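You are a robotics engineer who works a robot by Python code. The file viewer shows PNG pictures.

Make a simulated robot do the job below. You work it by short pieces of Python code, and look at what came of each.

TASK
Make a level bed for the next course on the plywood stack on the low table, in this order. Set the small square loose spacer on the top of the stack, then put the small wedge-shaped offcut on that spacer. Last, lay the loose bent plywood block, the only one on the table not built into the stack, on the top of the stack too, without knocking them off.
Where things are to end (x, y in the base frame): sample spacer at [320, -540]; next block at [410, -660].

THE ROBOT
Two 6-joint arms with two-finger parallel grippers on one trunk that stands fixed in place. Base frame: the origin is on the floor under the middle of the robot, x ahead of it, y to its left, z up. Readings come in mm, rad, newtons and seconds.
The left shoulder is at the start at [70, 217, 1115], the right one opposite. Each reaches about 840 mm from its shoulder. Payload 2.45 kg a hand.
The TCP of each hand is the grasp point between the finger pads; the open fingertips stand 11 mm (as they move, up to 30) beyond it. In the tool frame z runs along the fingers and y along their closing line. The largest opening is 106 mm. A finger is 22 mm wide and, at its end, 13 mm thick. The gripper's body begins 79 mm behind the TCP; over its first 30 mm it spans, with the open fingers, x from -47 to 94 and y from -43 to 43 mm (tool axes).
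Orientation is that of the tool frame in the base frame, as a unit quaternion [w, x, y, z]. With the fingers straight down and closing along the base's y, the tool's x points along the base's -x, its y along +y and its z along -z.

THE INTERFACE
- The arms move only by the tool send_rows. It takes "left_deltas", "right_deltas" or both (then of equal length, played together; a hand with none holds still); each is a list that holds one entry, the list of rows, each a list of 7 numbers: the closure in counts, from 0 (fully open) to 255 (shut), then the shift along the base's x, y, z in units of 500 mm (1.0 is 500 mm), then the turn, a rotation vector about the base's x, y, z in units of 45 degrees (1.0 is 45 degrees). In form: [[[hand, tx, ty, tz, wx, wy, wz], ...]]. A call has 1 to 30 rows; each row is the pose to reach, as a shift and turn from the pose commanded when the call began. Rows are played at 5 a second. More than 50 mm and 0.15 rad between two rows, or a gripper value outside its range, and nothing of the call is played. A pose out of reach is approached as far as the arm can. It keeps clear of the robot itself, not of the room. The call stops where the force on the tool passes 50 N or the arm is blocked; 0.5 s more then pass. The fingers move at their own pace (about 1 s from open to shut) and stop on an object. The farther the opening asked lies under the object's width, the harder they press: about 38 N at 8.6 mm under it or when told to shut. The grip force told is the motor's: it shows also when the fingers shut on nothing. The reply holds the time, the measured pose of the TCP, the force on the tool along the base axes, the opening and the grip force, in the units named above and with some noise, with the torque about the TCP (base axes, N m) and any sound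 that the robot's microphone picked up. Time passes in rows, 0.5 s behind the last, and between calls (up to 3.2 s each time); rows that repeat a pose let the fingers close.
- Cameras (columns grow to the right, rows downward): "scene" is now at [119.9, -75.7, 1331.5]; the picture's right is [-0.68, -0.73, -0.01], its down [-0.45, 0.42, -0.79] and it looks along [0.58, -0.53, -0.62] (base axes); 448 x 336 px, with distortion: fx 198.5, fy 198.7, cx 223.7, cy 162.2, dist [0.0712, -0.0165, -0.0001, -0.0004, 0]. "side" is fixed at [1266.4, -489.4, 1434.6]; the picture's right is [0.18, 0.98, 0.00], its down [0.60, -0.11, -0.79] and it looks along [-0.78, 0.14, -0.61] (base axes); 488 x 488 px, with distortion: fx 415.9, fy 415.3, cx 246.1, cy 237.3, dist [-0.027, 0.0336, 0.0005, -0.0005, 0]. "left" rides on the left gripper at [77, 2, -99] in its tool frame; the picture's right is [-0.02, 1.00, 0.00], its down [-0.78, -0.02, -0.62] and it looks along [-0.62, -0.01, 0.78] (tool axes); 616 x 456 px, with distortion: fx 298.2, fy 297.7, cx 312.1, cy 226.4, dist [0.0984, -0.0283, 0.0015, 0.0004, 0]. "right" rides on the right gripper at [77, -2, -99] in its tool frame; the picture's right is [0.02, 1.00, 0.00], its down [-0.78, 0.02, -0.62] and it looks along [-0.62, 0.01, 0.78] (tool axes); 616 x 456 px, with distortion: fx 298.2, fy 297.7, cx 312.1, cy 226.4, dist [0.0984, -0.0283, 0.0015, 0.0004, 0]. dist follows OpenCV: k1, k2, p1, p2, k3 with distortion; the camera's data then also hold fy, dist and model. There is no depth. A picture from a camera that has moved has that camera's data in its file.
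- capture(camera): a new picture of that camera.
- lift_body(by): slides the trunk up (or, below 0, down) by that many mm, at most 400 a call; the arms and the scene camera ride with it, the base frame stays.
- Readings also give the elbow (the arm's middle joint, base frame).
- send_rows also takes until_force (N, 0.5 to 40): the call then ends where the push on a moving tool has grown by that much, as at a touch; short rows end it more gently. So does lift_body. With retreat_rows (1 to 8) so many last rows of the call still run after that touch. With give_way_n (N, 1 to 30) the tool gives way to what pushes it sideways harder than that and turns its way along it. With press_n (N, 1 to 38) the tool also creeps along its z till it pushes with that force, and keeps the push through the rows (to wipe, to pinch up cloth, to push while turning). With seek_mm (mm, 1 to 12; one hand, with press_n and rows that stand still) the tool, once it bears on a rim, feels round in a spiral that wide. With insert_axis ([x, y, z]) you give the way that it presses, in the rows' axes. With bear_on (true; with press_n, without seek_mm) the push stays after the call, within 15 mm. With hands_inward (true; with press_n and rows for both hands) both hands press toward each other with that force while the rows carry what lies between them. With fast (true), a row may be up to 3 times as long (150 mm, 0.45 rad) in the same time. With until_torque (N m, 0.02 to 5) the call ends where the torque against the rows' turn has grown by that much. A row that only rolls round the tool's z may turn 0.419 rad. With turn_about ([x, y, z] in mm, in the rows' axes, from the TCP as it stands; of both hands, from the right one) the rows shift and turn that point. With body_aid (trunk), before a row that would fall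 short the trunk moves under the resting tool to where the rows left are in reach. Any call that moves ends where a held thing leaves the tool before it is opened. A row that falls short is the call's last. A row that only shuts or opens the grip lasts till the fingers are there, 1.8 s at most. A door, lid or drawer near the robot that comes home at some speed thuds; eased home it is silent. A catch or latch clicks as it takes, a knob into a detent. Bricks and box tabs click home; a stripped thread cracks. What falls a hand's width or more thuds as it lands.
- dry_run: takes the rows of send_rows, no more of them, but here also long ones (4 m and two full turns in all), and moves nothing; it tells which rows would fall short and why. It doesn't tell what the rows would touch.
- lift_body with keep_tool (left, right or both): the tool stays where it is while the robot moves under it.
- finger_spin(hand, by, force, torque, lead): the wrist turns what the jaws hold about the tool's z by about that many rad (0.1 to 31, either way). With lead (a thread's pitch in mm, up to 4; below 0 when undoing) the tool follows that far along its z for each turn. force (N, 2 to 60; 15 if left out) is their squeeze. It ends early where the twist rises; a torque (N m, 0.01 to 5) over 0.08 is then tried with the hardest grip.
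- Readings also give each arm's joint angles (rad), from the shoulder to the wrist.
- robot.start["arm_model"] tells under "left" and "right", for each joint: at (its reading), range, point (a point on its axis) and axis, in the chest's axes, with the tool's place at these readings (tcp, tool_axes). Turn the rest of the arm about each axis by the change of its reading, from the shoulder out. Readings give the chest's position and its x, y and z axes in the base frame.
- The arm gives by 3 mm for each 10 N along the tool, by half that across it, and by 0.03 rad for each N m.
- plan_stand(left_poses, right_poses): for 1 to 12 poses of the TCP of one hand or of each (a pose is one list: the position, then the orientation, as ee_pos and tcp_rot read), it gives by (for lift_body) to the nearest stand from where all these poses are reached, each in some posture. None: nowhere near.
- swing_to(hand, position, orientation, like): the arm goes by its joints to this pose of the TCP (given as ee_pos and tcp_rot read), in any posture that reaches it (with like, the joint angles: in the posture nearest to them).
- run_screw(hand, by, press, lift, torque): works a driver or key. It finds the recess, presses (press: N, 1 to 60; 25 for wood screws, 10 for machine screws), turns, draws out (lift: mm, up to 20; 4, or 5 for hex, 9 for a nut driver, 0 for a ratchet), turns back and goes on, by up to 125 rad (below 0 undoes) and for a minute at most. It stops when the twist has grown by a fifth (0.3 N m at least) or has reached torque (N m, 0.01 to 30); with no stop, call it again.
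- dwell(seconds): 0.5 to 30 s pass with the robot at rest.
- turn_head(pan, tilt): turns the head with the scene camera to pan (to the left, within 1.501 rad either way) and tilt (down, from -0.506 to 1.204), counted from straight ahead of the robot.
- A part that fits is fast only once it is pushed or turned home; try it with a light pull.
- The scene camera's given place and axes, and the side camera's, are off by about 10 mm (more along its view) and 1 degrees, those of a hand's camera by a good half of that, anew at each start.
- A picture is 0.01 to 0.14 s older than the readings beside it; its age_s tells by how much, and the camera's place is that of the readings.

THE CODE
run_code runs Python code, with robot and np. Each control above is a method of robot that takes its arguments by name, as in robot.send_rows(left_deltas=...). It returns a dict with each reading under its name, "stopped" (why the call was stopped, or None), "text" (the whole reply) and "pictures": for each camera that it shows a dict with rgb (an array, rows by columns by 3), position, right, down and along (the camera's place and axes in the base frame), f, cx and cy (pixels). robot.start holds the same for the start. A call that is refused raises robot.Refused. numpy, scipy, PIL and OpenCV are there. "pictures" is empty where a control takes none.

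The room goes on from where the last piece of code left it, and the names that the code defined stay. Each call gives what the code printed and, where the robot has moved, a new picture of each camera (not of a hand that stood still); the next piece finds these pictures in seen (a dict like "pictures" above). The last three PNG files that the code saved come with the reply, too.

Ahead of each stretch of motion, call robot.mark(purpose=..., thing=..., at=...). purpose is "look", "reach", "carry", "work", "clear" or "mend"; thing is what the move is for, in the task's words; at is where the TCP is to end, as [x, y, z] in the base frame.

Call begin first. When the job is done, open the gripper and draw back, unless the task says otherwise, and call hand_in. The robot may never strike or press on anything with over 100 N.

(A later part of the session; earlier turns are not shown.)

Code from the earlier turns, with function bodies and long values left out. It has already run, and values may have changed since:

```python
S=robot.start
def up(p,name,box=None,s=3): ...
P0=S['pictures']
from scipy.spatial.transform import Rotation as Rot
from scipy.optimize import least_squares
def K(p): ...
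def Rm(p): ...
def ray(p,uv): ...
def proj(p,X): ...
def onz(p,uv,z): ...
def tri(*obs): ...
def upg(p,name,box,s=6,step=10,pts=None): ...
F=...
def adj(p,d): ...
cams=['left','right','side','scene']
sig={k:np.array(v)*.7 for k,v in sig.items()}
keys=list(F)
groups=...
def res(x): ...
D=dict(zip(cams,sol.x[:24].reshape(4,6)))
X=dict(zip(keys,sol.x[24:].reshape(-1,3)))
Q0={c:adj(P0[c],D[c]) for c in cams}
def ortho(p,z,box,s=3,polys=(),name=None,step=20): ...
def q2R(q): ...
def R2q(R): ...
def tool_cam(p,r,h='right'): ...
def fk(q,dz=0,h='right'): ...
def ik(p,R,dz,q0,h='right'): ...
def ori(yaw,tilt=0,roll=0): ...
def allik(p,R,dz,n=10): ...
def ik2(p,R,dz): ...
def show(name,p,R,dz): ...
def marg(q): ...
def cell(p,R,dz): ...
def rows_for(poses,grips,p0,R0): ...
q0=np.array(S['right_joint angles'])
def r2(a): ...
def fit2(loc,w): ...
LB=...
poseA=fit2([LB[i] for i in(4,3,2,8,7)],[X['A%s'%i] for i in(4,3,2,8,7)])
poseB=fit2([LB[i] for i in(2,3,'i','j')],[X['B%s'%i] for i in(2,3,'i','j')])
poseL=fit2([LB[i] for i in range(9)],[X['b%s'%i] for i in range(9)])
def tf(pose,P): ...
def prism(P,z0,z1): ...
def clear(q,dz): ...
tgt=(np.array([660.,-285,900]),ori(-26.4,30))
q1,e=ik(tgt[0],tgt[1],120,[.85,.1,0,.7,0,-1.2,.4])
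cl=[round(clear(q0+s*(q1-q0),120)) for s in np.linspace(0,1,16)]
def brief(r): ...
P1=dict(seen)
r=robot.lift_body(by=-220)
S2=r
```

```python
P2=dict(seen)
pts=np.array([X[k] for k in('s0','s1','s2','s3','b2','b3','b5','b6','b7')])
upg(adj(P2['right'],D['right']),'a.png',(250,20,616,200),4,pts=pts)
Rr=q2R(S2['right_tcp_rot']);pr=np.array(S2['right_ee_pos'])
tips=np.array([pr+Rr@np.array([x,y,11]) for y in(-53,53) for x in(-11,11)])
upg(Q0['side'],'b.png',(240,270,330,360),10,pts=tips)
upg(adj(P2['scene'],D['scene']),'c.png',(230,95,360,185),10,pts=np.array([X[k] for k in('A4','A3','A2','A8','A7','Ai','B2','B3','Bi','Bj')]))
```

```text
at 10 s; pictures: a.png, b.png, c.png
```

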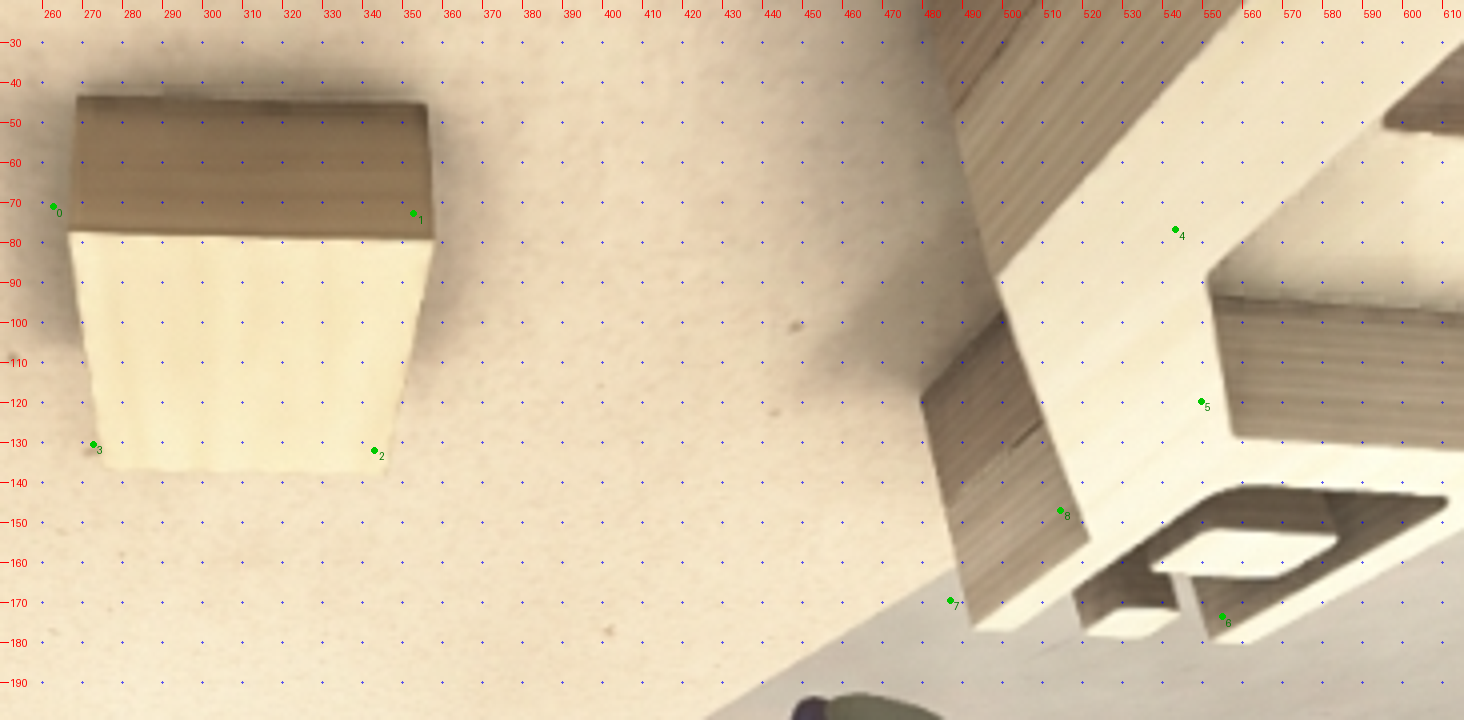

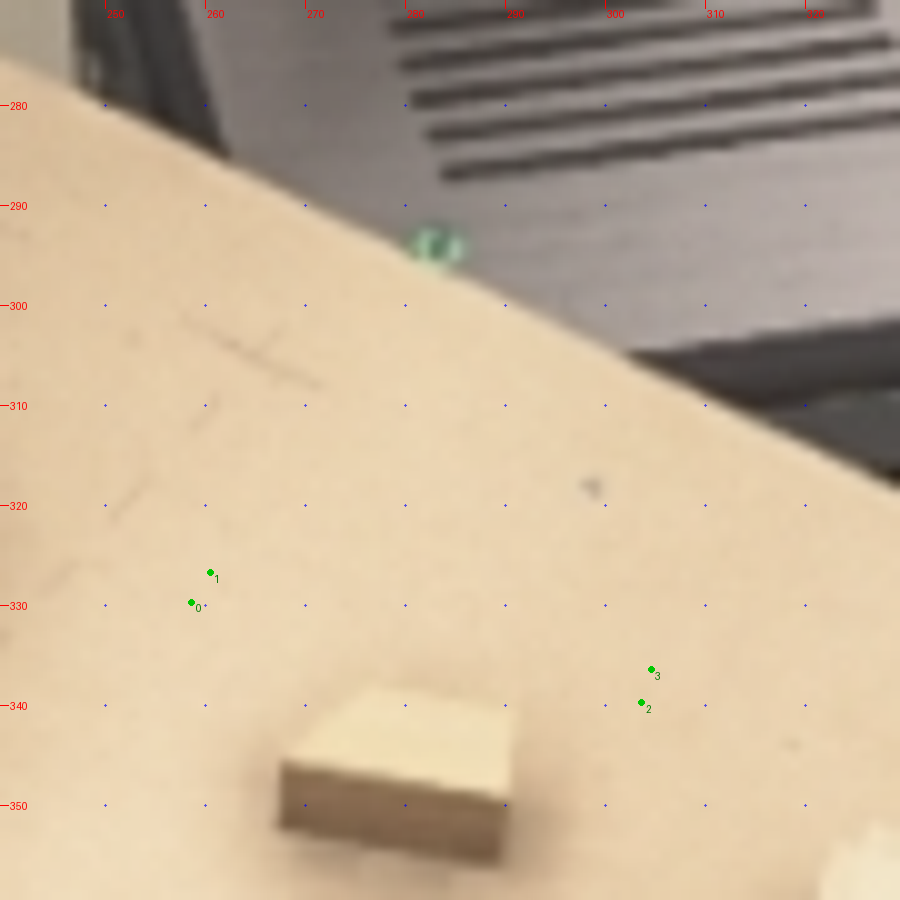

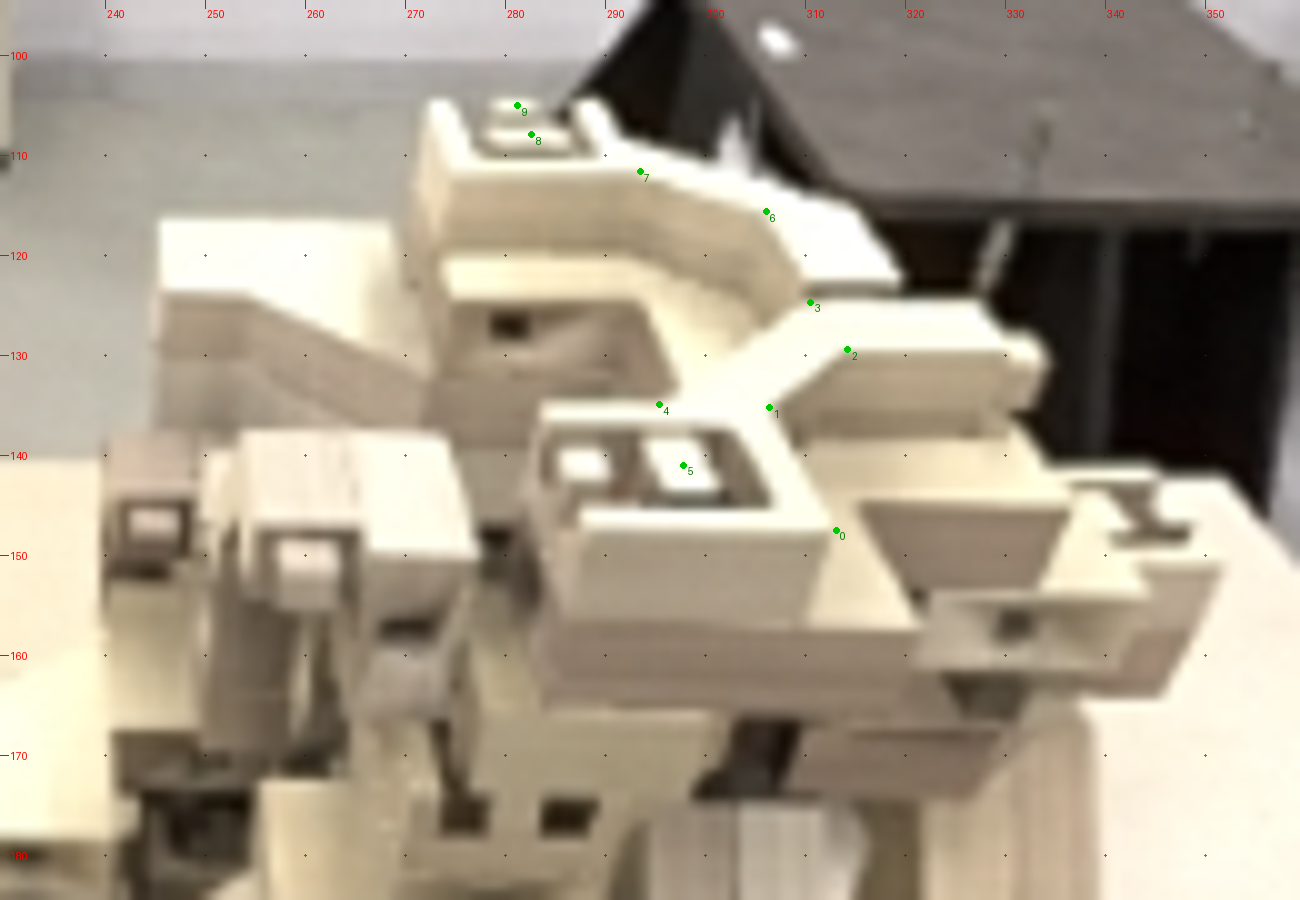

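```python
upg(adj(P2['side'],D['side']),'a.png',(240,270,330,360),10,pts=tips)
allp=np.array([X[k] for k in keys[:19]])
upg(adj(P2['left'],D['left']),'b.png',(120,20,370,210),5,pts=np.r_[allp,tips])
upg(adj(P1['scene'],D['scene']),'c.png',(230,145,340,225),11,pts=np.array([X[k] for k in('A4','A3','A2','A8','A7','Ai','B2','B3','Bi','Bj')]))
```

```text
at 10 s; pictures: a.png, b.png, c.png
```

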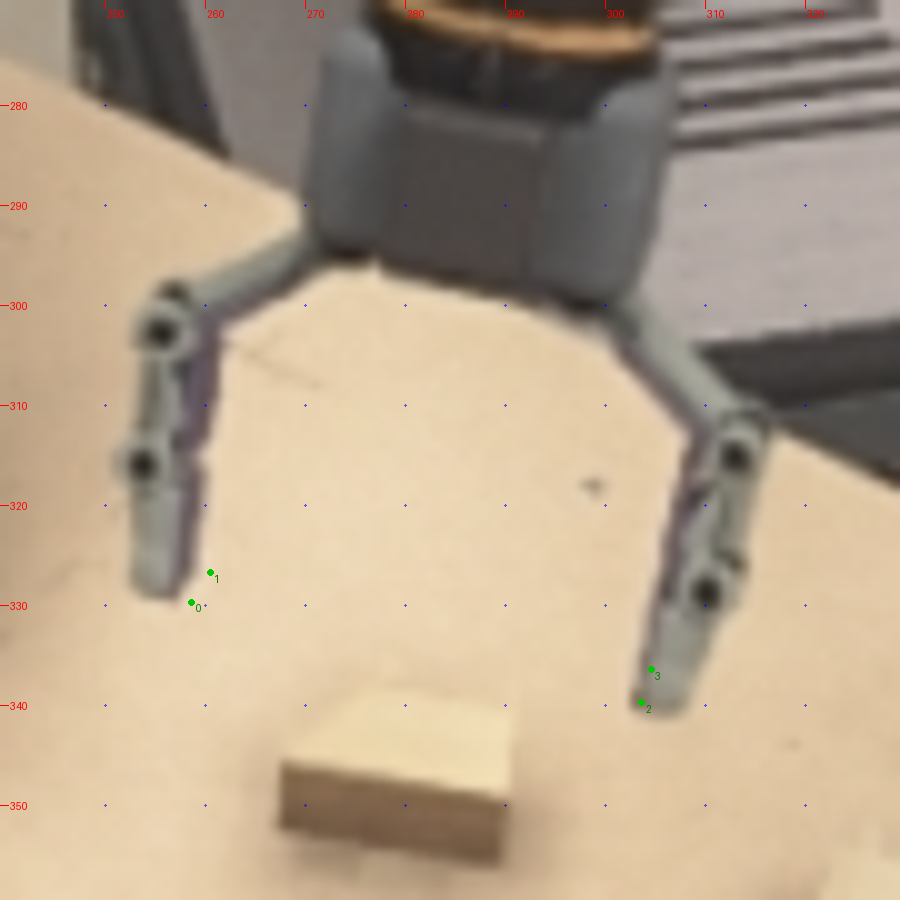

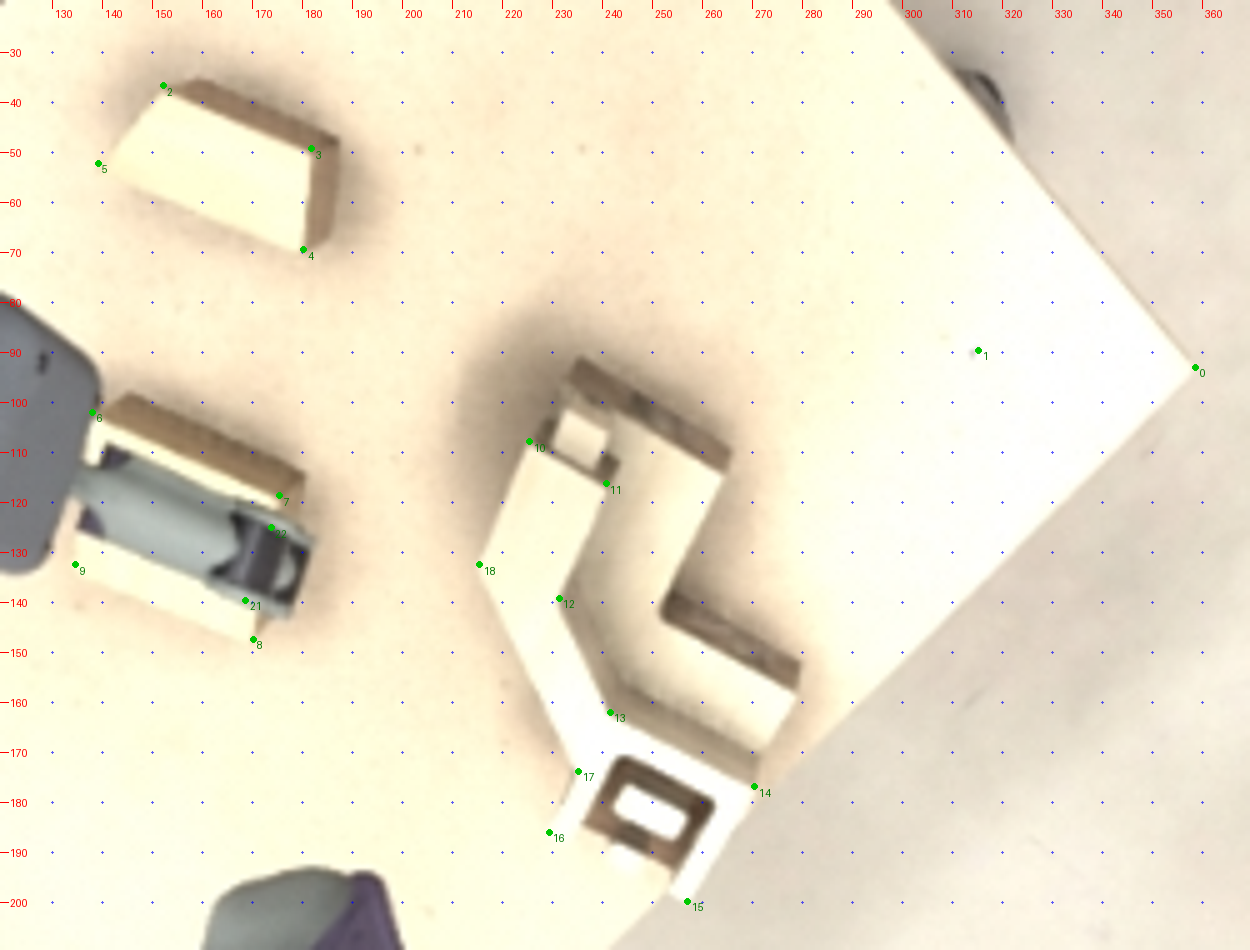

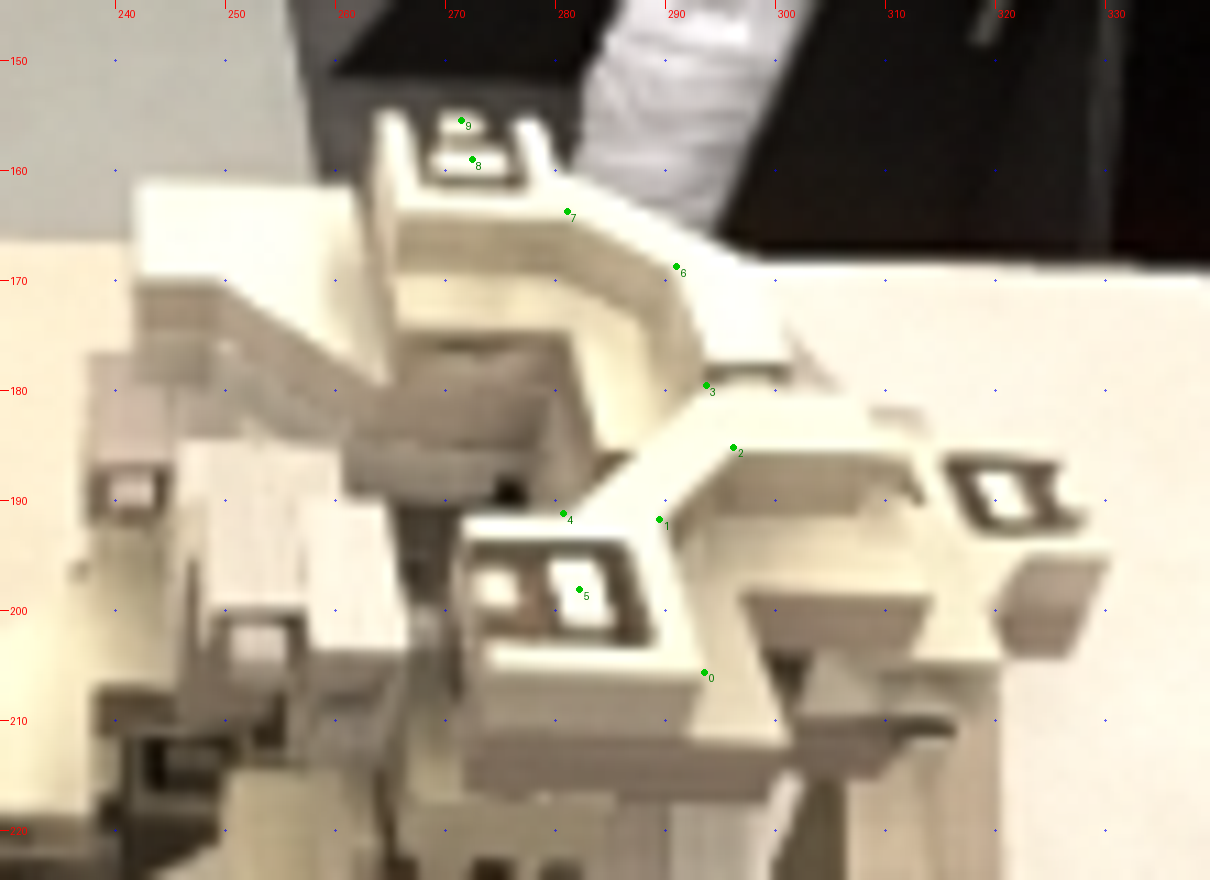

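```python
VIEWS=[(c,P0[c],{k:F[k][c] for k in F if c in F[k]}) for c in cams]
VIEWS.append(('right',P2['right'],dict(s0=(266.5,77.3),s1=(358,79.5),s2=(346,138),s3=(275.5,136.3),b2=(551,88),b3=(557.7,128.5),b5=(562,180.3),b6=(492.7,176.7),b7=(521.8,154.7),sb0=(268.7,43.3),sb1=(356.2,45.5))))
VIEWS.append(('left',P2['left'],dict(w0=(152.7,37.3),w1=(182,49.8),w2=(180.5,70),tabc=(358.3,93.5),speck=(314.5,90),b0=(225.3,108),b1=(241,116.7),b2=(231.3,139.7),b3=(241.5,162.7),b4=(270.7,177.5),b7=(235.2,174.3),b8=(215,133))))
VIEWS.append(('scene',P2['scene'],dict(A4=(312.6,147.8),A3=(306.2,135.3),A2=(314,129.5),Ai=(297.5,141),Bi=(282.2,108.2),B3=(293.3,111.7),B2=(305.7,115.7))))
VIEWS.append(('scene',P1['scene'],dict(A4=(293.5,206),A3=(289.5,192),A2=(296.2,185.4),Ai=(282.3,198.4),Bi=(272.3,159.3),B3=(281,164),B2=(291,169))))
groups[0]+=['sb0','sb1']
TC0=tool_cam(P0['right'],S)
PADS=[((178.5,193),-1,1,0),((191.3,233.5),-1,-1,0),((165.5,280),-1,-1,1),((147,237),-1,1,1),((448.5,196),1,1,0),((434,236.3),1,-1,0),((460.5,282),1,-1,1),((482,239),1,1,1)]
KNOWN=[('side',P2['side'],(tips[0]+tips[2])/2,(280.1,334.6))]
def BA():
    global D,X
    ks=sorted({k for v in VIEWS for k in v[2]})
    x0=[]
    for k in ks:
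        ob=[(adj(p,D[c]),o[k]) for c,p,o in VIEWS if k in o]
        x0.append(X[k] if k in X else tri(*ob)[0] if len(ob)>1 else onz(*ob[0],527))
    nv=len(VIEWS)
    def res(x):
        Dd=dict(zip(cams,x[:24].reshape(4,6)));w=x[24:28];E=x[28:28+6*nv].reshape(nv,6);XX=x[28+6*nv:].reshape(-1,3);r=[]
        for c in cams: r+=list(Dd[c]/sig[c])
        for (c,p,o),e in zip(VIEWS,E):
            r+=list(e/np.array([.5,.5,.5,.0015,.0015,.0015]))
            r+=list(((proj(adj(p,Dd[c]+e),XX[[ks.index(k) for k in o]])-np.array(list(o.values())))/.5).ravel())
        for g in groups:
            z=np.array([XX[ks.index(k),2] for k in g]); r+=list((z-z.mean())/.5)
        r+=list(((proj(adj(TC0,Dd['right']),[(sx*w[2+j],sy*53,w[j]) for _,sy,sx,j in PADS])-np.array([a[0] for a in PADS]))/1.5).ravel())
        for c,p,P,uv in KNOWN: r+=list((proj(adj(p,Dd[c]),P)[0]-uv)/.6)
        return np.array(r)
    s=least_squares(res,np.r_[np.concatenate([D[c] for c in cams]),9,-20,10,10,np.zeros(6*nv),np.ravel(x0)],loss='soft_l1',x_scale='jac')
    D=dict(zip(cams,s.x[:24].reshape(4,6)));X=dict(zip(ks,s.x[28+6*nv:].reshape(-1,3)))
    print(D,s.x[24:28],np.abs(s.fun).max(),np.sqrt((s.fun**2).mean()))
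BA()
for k in X: print(k,X[k].round(1))
def poses():
    global poseA,poseB,poseL
    poseA=fit2([LB[i] for i in(4,3,2,8,7)],[X['A%s'%i] for i in(4,3,2,8,7)])
    ib=[i for i in LB if 'B%s'%i in X]
    poseB=fit2([LB[i] for i in ib],[X['B%s'%i] for i in ib])
    poseL=fit2([LB[i] for i in range(9)],[X['b%s'%i] for i in range(9)])
    print(poseA,poseB,poseL)
poses()
print(fit2([(-30,-30),(-30,30),(30,30),(30,-30)],[X['s%d'%i] for i in range(4)]))
```

```text
{'left': array([-2.132,  2.833, -4.739, -0.005, -0.004,  0.012]), 'right': array([-0.886, -1.186,  7.974,  0.013,  0.003, -0.009]), 'side': array([ 0.135, -0.891, -1.175, -0.001, -0.009,  0.004]), 'scene': array([-2.092, -4.805,  7.715, -0.002,  0.002, -0.001])} [  8.144 -18.131  10.277  10.455] 1.8986360221841414 0.41861983421669413
A2 [ 327.6 -605.3  954.2]
A3 [ 326.  -561.1  954.1]
A4 [ 284.7 -518.8  954.2]
A7 [ 347.1 -541.6  954.1]
A8 [ 348.8 -623.7  954.4]
Ai [ 326.2 -519.2  954.1]
B2 [ 389.2 -670.3  954.1]
B3 [ 432.8 -668.8  954.4]
Bi [ 475.  -669.4  954.3]
Bj [ 492.8 -686.9  954.3]
b0 [ 682.6 -181.5  593.9]
b1 [ 696.  -158.7  593.9]
b2 [ 735.5 -182.7  594.2]
b3 [ 778.3 -171.5  594. ]
b4 [ 809.2 -121.3  594.2]
b5 [ 860.6 -153.1  594.2]
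b6 [ 828.8 -203.2  594. ]
b7 [ 802.2 -187.   594.1]
b8 [ 723.4 -207.1  594. ]
s0 [ 683.3 -333.1  564.1]
s1 [ 710.4 -280.2  564.2]
s2 [ 763.1 -306.7  564.3]
s3 [ 735.6 -359.4  564.3]
sb0 [ 682.8 -332.6  535.6]
sb1 [ 709.8 -279.9  535.6]
speck [670.4 -35.  535.7]
tabc [677.4  41.8 535.4]
tabf [1256.3 -540.3  535.6]
w0 [ 592.1 -276.4  564. ]
w1 [ 607.2 -238.   564. ]
w2 [ 634.3 -248.7  564.1]
w3 [ 611.9 -303.3  564.2]
(np.float64(44.844370891957034), array([ 314.957, -656.671])) (np.float64(-45.22577422306037), array([ 337.912, -657.532])) (np.float64(-31.978037976295447), array([ 682.438, -181.896]))
(np.float64(-27.033819608404055), array([ 723.104, -319.858]))
at 10 s; pictures: none, as the robot has not moved
```

```python
from scipy.interpolate import CubicSpline, PchipInterpolator
from scipy.spatial.transform import Slerp
last=S2
def cur(): return np.array(last['right_ee_pos'],float),q2R(last['right_tcp_rot'])
def ease(n):
    t=np.arange(1,n+1)/n; return t*t*(3-2*t)
def bez(C,s):
    C=np.array(C,float)
    while len(C)>1: C=(1-s)*C[:-1]+s*C[1:]
    return C[0]
G=0
def path(ctrl,R1,n,rs=(0,1),start=None):
    p0,R0=start or cur();C=[p0]+list(ctrl)
    ss=np.linspace(0,1,300);PP=np.array([bez(C,s) for s in ss]);l=np.r_[0,np.cumsum(np.linalg.norm(np.diff(PP,axis=0),axis=1))]+ss*1e-6;l/=l[-1]
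    sl=Slerp([0,1],Rot.from_matrix([R0,R1]))
    return [(bez(C,np.interp(e,l,ss)),sl(np.clip((e-rs[0])/(rs[1]-rs[0]),0,1)).as_matrix()) for e in ease(n)]
def play(ps,g=None,dry=False,**kw):
    global last,G
    if g is None: g=G
    gs=np.linspace(G,g,len(ps)+1)[1:] if np.isscalar(g) else g
    rows=rows_for(ps,np.round(gs),*cur())
    if dry: return robot.dry_run(right_deltas=[rows])['text']
    last=robot.send_rows(right_deltas=[rows],**kw);G=gs[-1]
    print('\n'.join(l for l in last['text'].split('\n') if not l.startswith(('left','head','chest axes','trunk'))));return last
sp=np.array([723.1,-319.9]);d=r2(-27)[:,0]
gS=np.r_[sp-9*d,570.5];RS=ori(-27,30)
robot.mark(purpose='reach',thing='small square loose spacer',at=gS.round().tolist())
play(path([gS],RS,8),g=45);S3=last
```

```text
time_s: 12.4
right_ee_pos: [715.2, -318.0, 576.5]
right_tcp_rot: [0.252, 0.225, 0.939, -0.069]
right_wrist_force: [-0.3, -1.4, 8.1]
right_moment: [-0.26, 0.23, 0.06]
right_finger_gap: 89.7
right_gripper_force: 5.2
right_joint angles: [0.805, 0.075, 0.0, 0.646, -0.216, -0.984, 0.504]
right_elbow: [301.8, -242.5, 833.8]
right joints allow a turn about the tool's z of: [2.443, -3.491]
chest position: [-2.7, -5.6, 1015.5]
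at 12 s; pictures: scene, right, side
```

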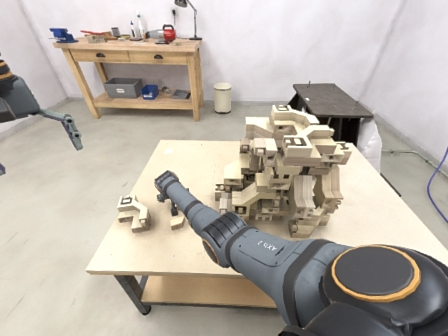

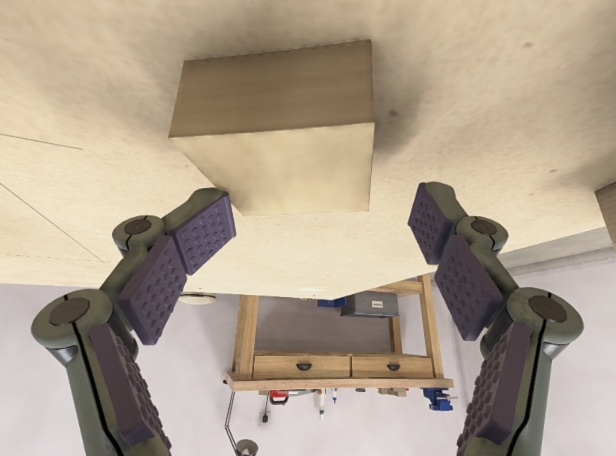

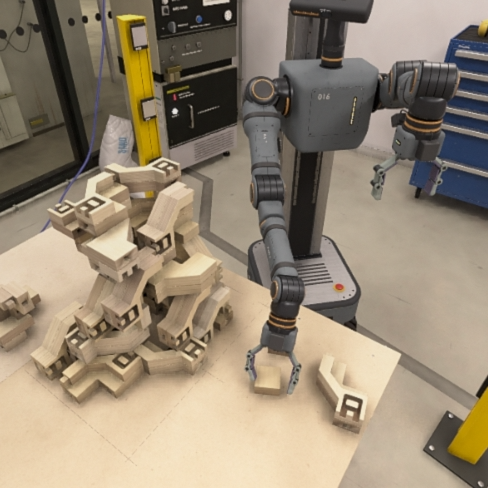

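```python
P3=dict(seen)
sp4=np.array([X['s%d'%i] for i in range(4)])
upg(adj(P3['right'],D['right']),'a.png',(80,20,530,360),3,step=20,pts=sp4)
upg(adj(P3['side'],D['side']),'b.png',(230,310,330,420),10,pts=np.r_[sp4,[X['w%d'%i] for i in range(4)]])
c=robot.capture(camera='left');P3['left']=c['pictures']['left']
upg(adj(P3['left'],D['left']),'c.png',(40,0,290,210),5,pts=np.r_[sp4,[X['w%d'%i] for i in range(4)]])
q=adj(P3['right'],D['right'])
for uv in[(168,137),(374,122),(369,211),(245,215)]: print(onz(q,uv,564.2))
for uv in[(184,61),(371,40)]: print(onz(q,uv,535.5))
print(S3['text'])
```

```text
[ 662.228 -339.298  564.2  ]
[ 680.152 -285.266  564.2  ]
[ 735.025 -302.457  564.2  ]
[ 716.425 -355.53   564.2  ]
[ 662.742 -339.67   535.5  ]
[ 680.698 -285.059  535.5  ]
time_s: 12.4
left_ee_pos: [604.2, -35.6, 999.8]
left_tcp_rot: [0.001, 0.003, 1.0, 0.0]
left_wrist_force: [-0.6, 0.1, -0.6]
left_moment: [0.01, -0.02, 0.03]
left_finger_gap: 106.1
left_gripper_force: 0.0
left_joint angles: [1.881, -0.403, 0.0, 0.08, 0.134, -1.932, 0.429]
left_elbow: [323.0, 101.2, 1124.7]
right_ee_pos: [715.2, -318.0, 576.5]
right_tcp_rot: [0.252, 0.225, 0.939, -0.069]
right_wrist_force: [-0.3, -1.4, 8.1]
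right_moment: [-0.26, 0.23, 0.06]
right_finger_gap: 89.7
right_gripper_force: 5.2
right_joint angles: [0.805, 0.075, 0.0, 0.646, -0.216, -0.984, 0.504]
right_elbow: [301.8, -242.5, 833.8]
right joints allow a turn about the tool's z of: [2.443, -3.491]
trunk travel left (down, up): [-488.0, 452.0]
chest position: [-2.7, -5.6, 1015.5]
chest axes: [[1.0, -0.0005, 0.0019], [0.0005, 1.0, 0.0058], [-0.0019, -0.0058, 1.0]]
head pan, tilt: [-0.749, 0.66]
at 12 s; pictures: a.png, b.png, c.png
```

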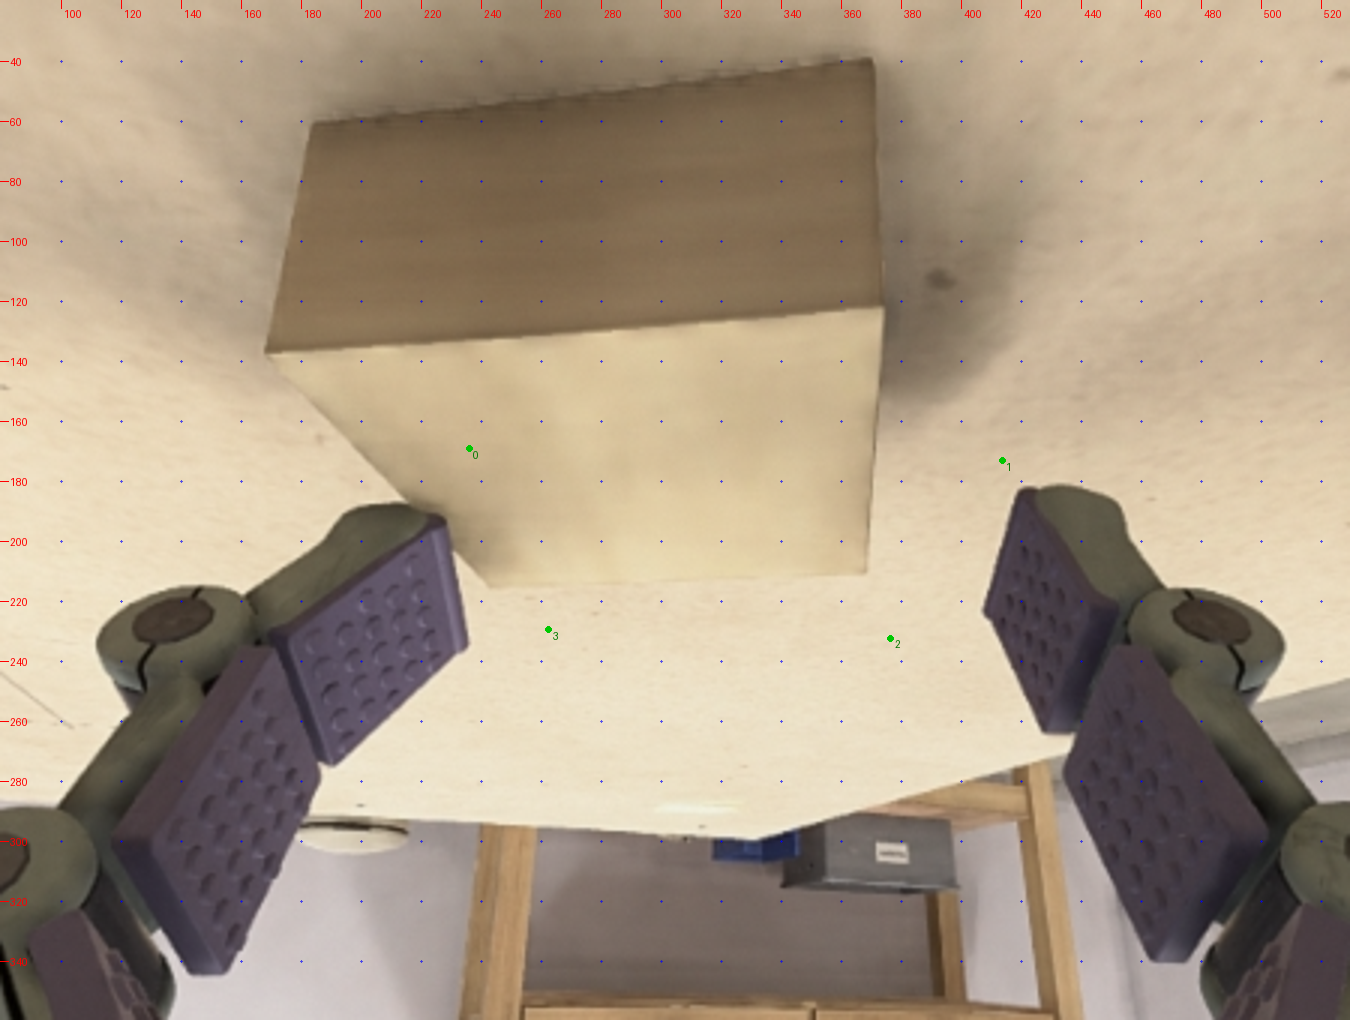

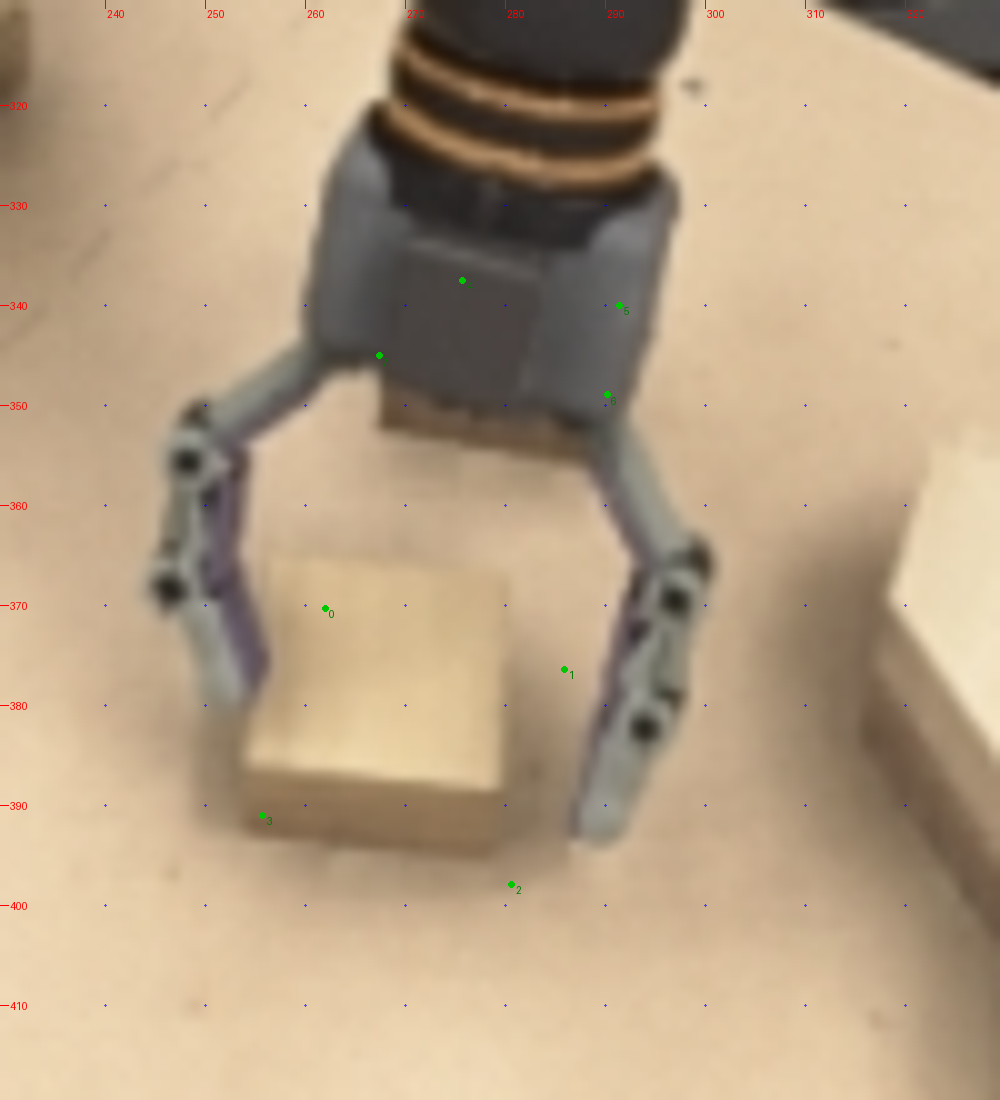

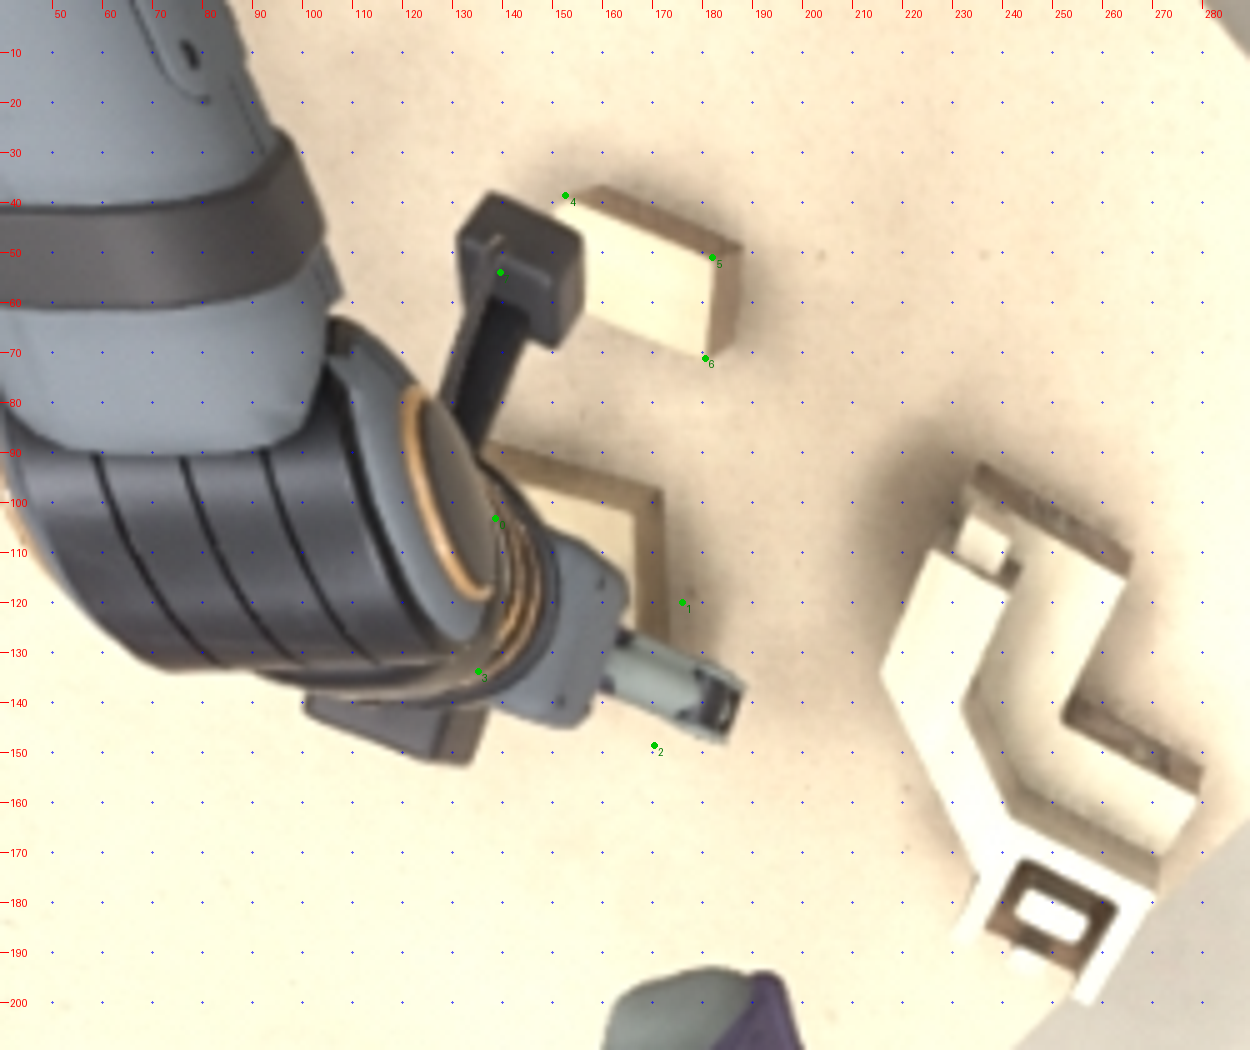

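```python
VIEWS.append(('right',P3['right'],dict(t0=(168,137),t1=(374,122),t2=(368.5,210.7),t3=(243,215.3),tb0=(183.7,60.7),tb1=(370.7,39))))
VIEWS.append(('side',P3['side'],dict(t0=(256.3,364.8),t1=(280.4,367.2),t2=(279.6,388.5),t3=(253.8,386))))
VIEWS.append(('left',P3['left'],dict(t1=(166.3,102),tb1=(172.3,97.7),w1=(182.5,51),w2=(181,71),b8=(215.5,134),b2=(231.7,140.7))))
groups.append(['t0','t1','t2','t3']);groups[0]+=['tb0','tb1']
BA();poses()
for k in X:
    if k[0] in 'tw' or k in('Ai','Bi','b2'): print(k,X[k].round(1))
ya,sp=fit2([(-30,-30),(-30,30),(30,30),(30,-30)],[X['t%d'%i] for i in range(4)]);print(ya,sp)
assert np.linalg.norm(sp-[700,-321])<8
d=r2(ya)[:,0];RS=ori(ya,30);gS=np.r_[sp-9*d,X['t0'][2]+6]
robot.mark(purpose='mend',thing='small square loose spacer',at=(gS+[0,0,28]).round().tolist())
p,_=cur()
play(path([p+[0,0,26],gS+[0,0,32],gS+[0,0,28]],RS,7,rs=(.25,1)),g=[20]*7);S4=last
```

```text
{'left': array([-2.562,  3.316, -4.565, -0.005, -0.006,  0.011]), 'right': array([-1.072, -1.247,  8.122,  0.012,  0.002, -0.009]), 'side': array([-0.231, -0.906, -1.685, -0.001, -0.01 ,  0.004]), 'scene': array([-2.034, -4.853,  7.531, -0.001,  0.003, -0.   ])} [  8.343 -17.949  10.276  10.449] 1.9336970412104402 0.41751868342174203
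(np.float64(44.88076268726269), array([ 315.243, -656.621])) (np.float64(-45.18823803520615), array([ 338.246, -657.499])) (np.float64(-31.92570462698115), array([ 682.793, -181.146]))
Ai [ 326.4 -519.1  953.6]
Bi [ 475.4 -669.2  953.7]
b2 [ 735.9 -181.8  593.3]
t0 [ 663.8 -342.2  562.4]
t1 [ 681.7 -286.2  562.8]
t2 [ 737.9 -303.9  562.7]
t3 [ 720.  -360.3  562.3]
tabc [677.7  43.  534.5]
tabf [1256.9 -539.3  534.6]
tb0 [ 663.2 -341.   534.6]
tb1 [ 681.1 -285.8  534.5]
w0 [ 592.3 -275.7  563.1]
w1 [ 607.5 -237.2  563.1]
w2 [ 634.5 -247.9  563.1]
w3 [ 612.2 -302.7  563.2]
-17.637986448282536 [ 700.876 -323.153]
time_s: 14.3
right_ee_pos: [693.5, -317.7, 590.5]
right_tcp_rot: [0.255, 0.148, 0.955, -0.033]
right_wrist_force: [0.5, 0.7, -0.3]
right_moment: [0.0, 0.0, -0.01]
right_finger_gap: 97.1
right_gripper_force: 0.2
right_joint angles: [0.627, 0.133, 0.0, 0.988, -0.014, -1.11, 0.258]
right_elbow: [265.7, -255.9, 794.7]
right joints allow a turn about the tool's z of: [2.618, -3.142]
chest position: [-0.2, -6.2, 1016.0]
at 14 s; pictures: scene, right, side
```

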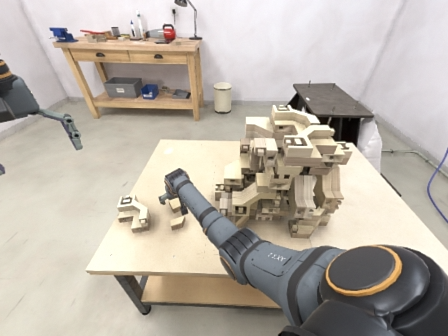

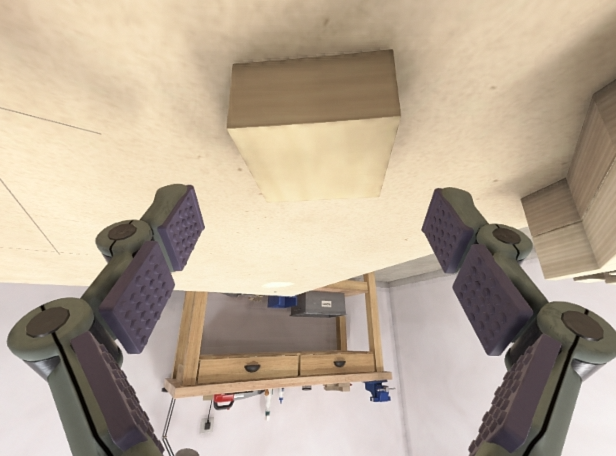

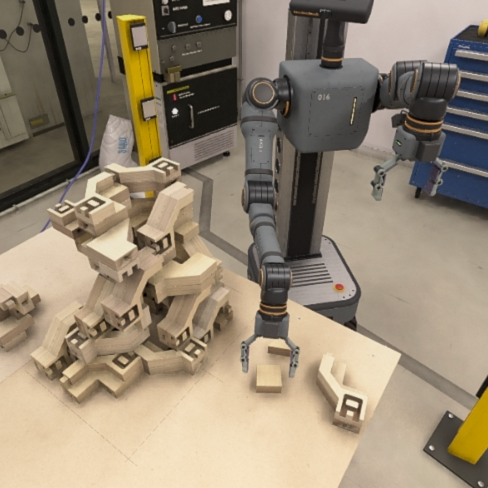

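```python
P4=dict(seen);q=adj(P4['right'],D['right'])
cs=[onz(q,uv,562.5) for uv in[(227,128),(401,116),(379,196),(268,202)]];print(np.round(cs,1))
ya2,sp2=fit2([(-30,-30),(-30,30),(30,30),(30,-30)],cs);print(ya2,sp2,gS)
assert np.linalg.norm(sp2-sp)<5
robot.mark(purpose='reach',thing='small square loose spacer',at=gS.round().tolist())
play(path([gS],RS,4),g=40);S5=last
```

```text
[[ 665.2 -344.5  562.5]
 [ 677.8 -283.7  562.5]
 [ 738.1 -296.1  562.5]
 [ 726.4 -356.5  562.5]]
-11.348166540367773 [ 701.873 -320.184] [ 692.299 -320.426  568.378]
time_s: 15.5
right_ee_pos: [692.4, -319.3, 568.6]
right_tcp_rot: [0.256, 0.147, 0.955, -0.039]
right_wrist_force: [0.5, -0.1, -0.3]
right_moment: [0.04, -0.01, 0.01]
right_finger_gap: 89.2
right_gripper_force: 0.1
right_joint angles: [0.63, 0.127, 0.0, 0.913, -0.033, -1.037, 0.264]
right_elbow: [267.7, -253.5, 792.3]
right joints allow a turn about the tool's z of: [2.618, -3.142]
chest position: [-0.2, -6.2, 1016.0]
at 16 s; pictures: scene, right, side
```

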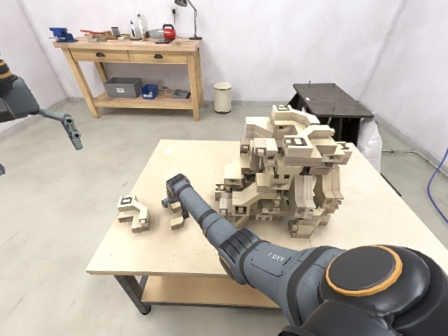

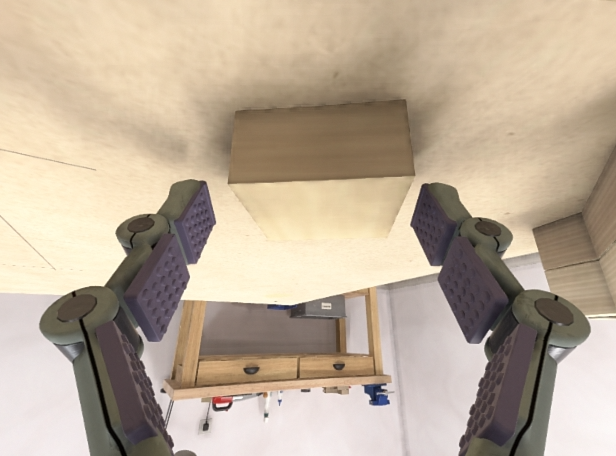

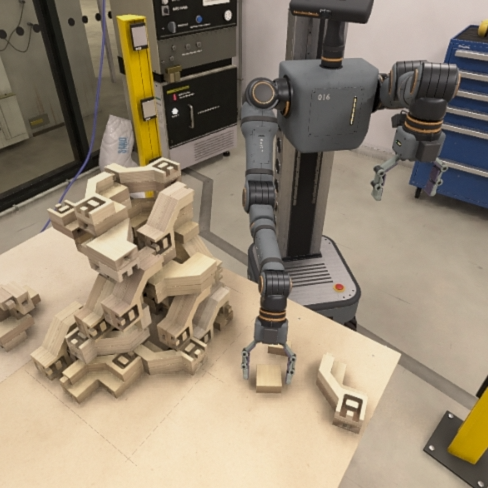

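```python
d=r2(ya2)[:,0];RS=ori(ya2,30);gS=np.r_[sp2-9*d,568.4]
ps=path([gS],RS,3);ps+= [ps[-1]]*3
play(ps,g=[60,85,110,130,130,130]);S6=last
```

```text
time_s: 17.6
right_ee_pos: [692.4, -318.6, 570.2]
right_tcp_rot: [0.258, 0.099, 0.961, -0.027]
right_wrist_force: [0.3, -1.0, 2.0]
right_mean force: [0.05, -1.14, 1.54]
right_moment: [0.06, -0.07, -0.03]
right_finger_gap: 60.5
right_gripper_force: 35.3
right_joint angles: [0.623, 0.147, 0.0, 0.923, 0.044, -1.031, 0.136]
right_elbow: [263.3, -260.2, 795.5]
right joints allow a turn about the tool's z of: [2.793, -3.142]
chest position: [-0.5, -6.1, 1016.0]
at 18 s; pictures: scene, right, side
```

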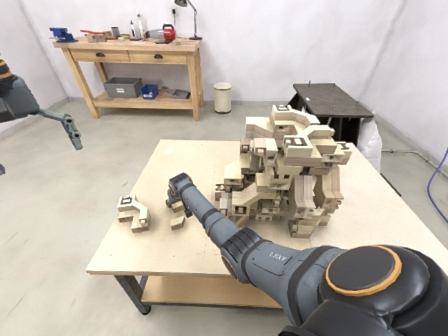

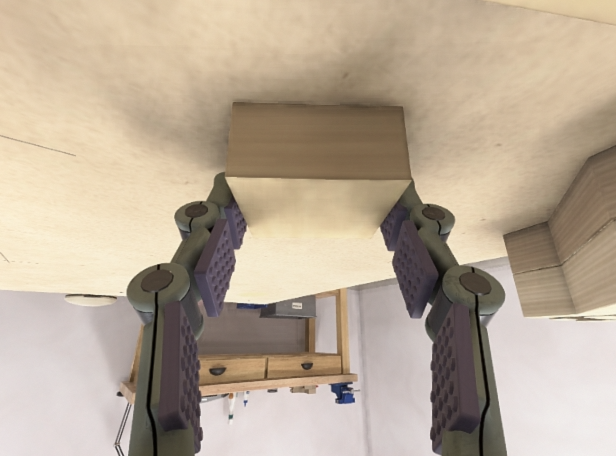

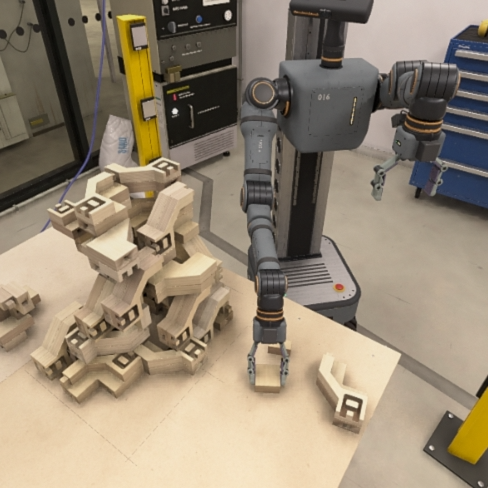

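```python
P6=dict(seen)
robot.mark(purpose='carry',thing='small square loose spacer',at=[327,-531,989])
last=robot.lift_body(by=400);brief(last);S7=last
def check(ps,dz=None,q=None,v=True):
    dz=last['chest position'][2]-1115 if dz is None else dz;q=np.array(last['right_joint angles']) if q is None else q;out=[]
    for p,R in ps:
        q2,e=ik(np.array(p)+[0,5,0],R,dz,q);out.append([e,marg(q2),clear(q2,dz),np.abs(q2-q).max(),q2[1]]);q=q2
    o=np.array(out)
    if v: print('err %.1f margin %.2f clear %.0f step %.2f q2max %.2f'%(o[:,0].max(),o[:,1].min(),o[:,2].min(),o[:,3].max(),o[:,4].max()),q.round(2))
    return q
for yaw in(-90,-105,-120,-135):
    d=r2(yaw)[:,0];pl=np.r_[np.array([322,-538])-9*d,989]
    ps=path([cur()[0]+[-60,-40,70],pl+[60,30,70],pl+[0,0,22]],ori(yaw,30),22)
    print(yaw);check(ps+[(pl,ori(yaw,30))]);print(play(ps+[(pl,ori(yaw,30)),(pl+[30,30,70],ori(yaw,30))],dry=True))
```

```text
{'stopped': None, 'time_s': 23.1, 'right_ee_pos': [692.6, -319.4, 968.4], 'right_tcp_rot': [0.256, 0.098, 0.961, -0.027], 'right_wrist_force': [0.7, -0.9, -1.7], 'right_moment': [-0.01, -0.01, 0.0], 'right_finger_gap': 60.5, 'right_gripper_force': 36.0, 'right_joint angles': [0.625, 0.143, 0.0, 0.916, 0.04, -1.031, 0.138], 'right_elbow': [267.7, -258.0, 1194.5], 'chest position': [0.3, -9.7, 1417.3]}
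-90
err 2.6 margin 0.39 clear 106 step 0.35 q2max 1.57 [-0.55  1.22  0.    1.93  0.56 -1.4   2.08]
right hand would fall short: row 19, 20, 21, 22, 24 (row 19: the arm can't take that pose from this posture; short by 12.0 mm and 0.035 rad; another posture of the arm reaches the last pose; with body_aid the robot looks for a place from which the rows are in reach)
-105
err 0.0 margin 0.26 clear 105 step 0.15 q2max 1.13 [-0.35  1.    0.    1.84  0.48 -1.64  2.09]
every row is in reach
-120
err 0.0 margin 0.13 clear 105 step 0.14 q2max 0.97 [-0.2   0.88  0.    1.73  0.44 -1.79  2.19]
every row is in reach
-135
err 0.0 margin 0.03 clear 105 step 0.15 q2max 0.89 [-0.07  0.82  0.    1.6   0.45 -1.89  2.33]
right hand would fall short: row 24 (row 24: joint 5 at its end (1 is at the shoulder); short by 34.0 mm and 0.017 rad; another posture of the arm reaches the last pose; with body_aid the robot looks for a place from which the rows are in reach)
at 23 s; pictures: scene, right, left, side
```

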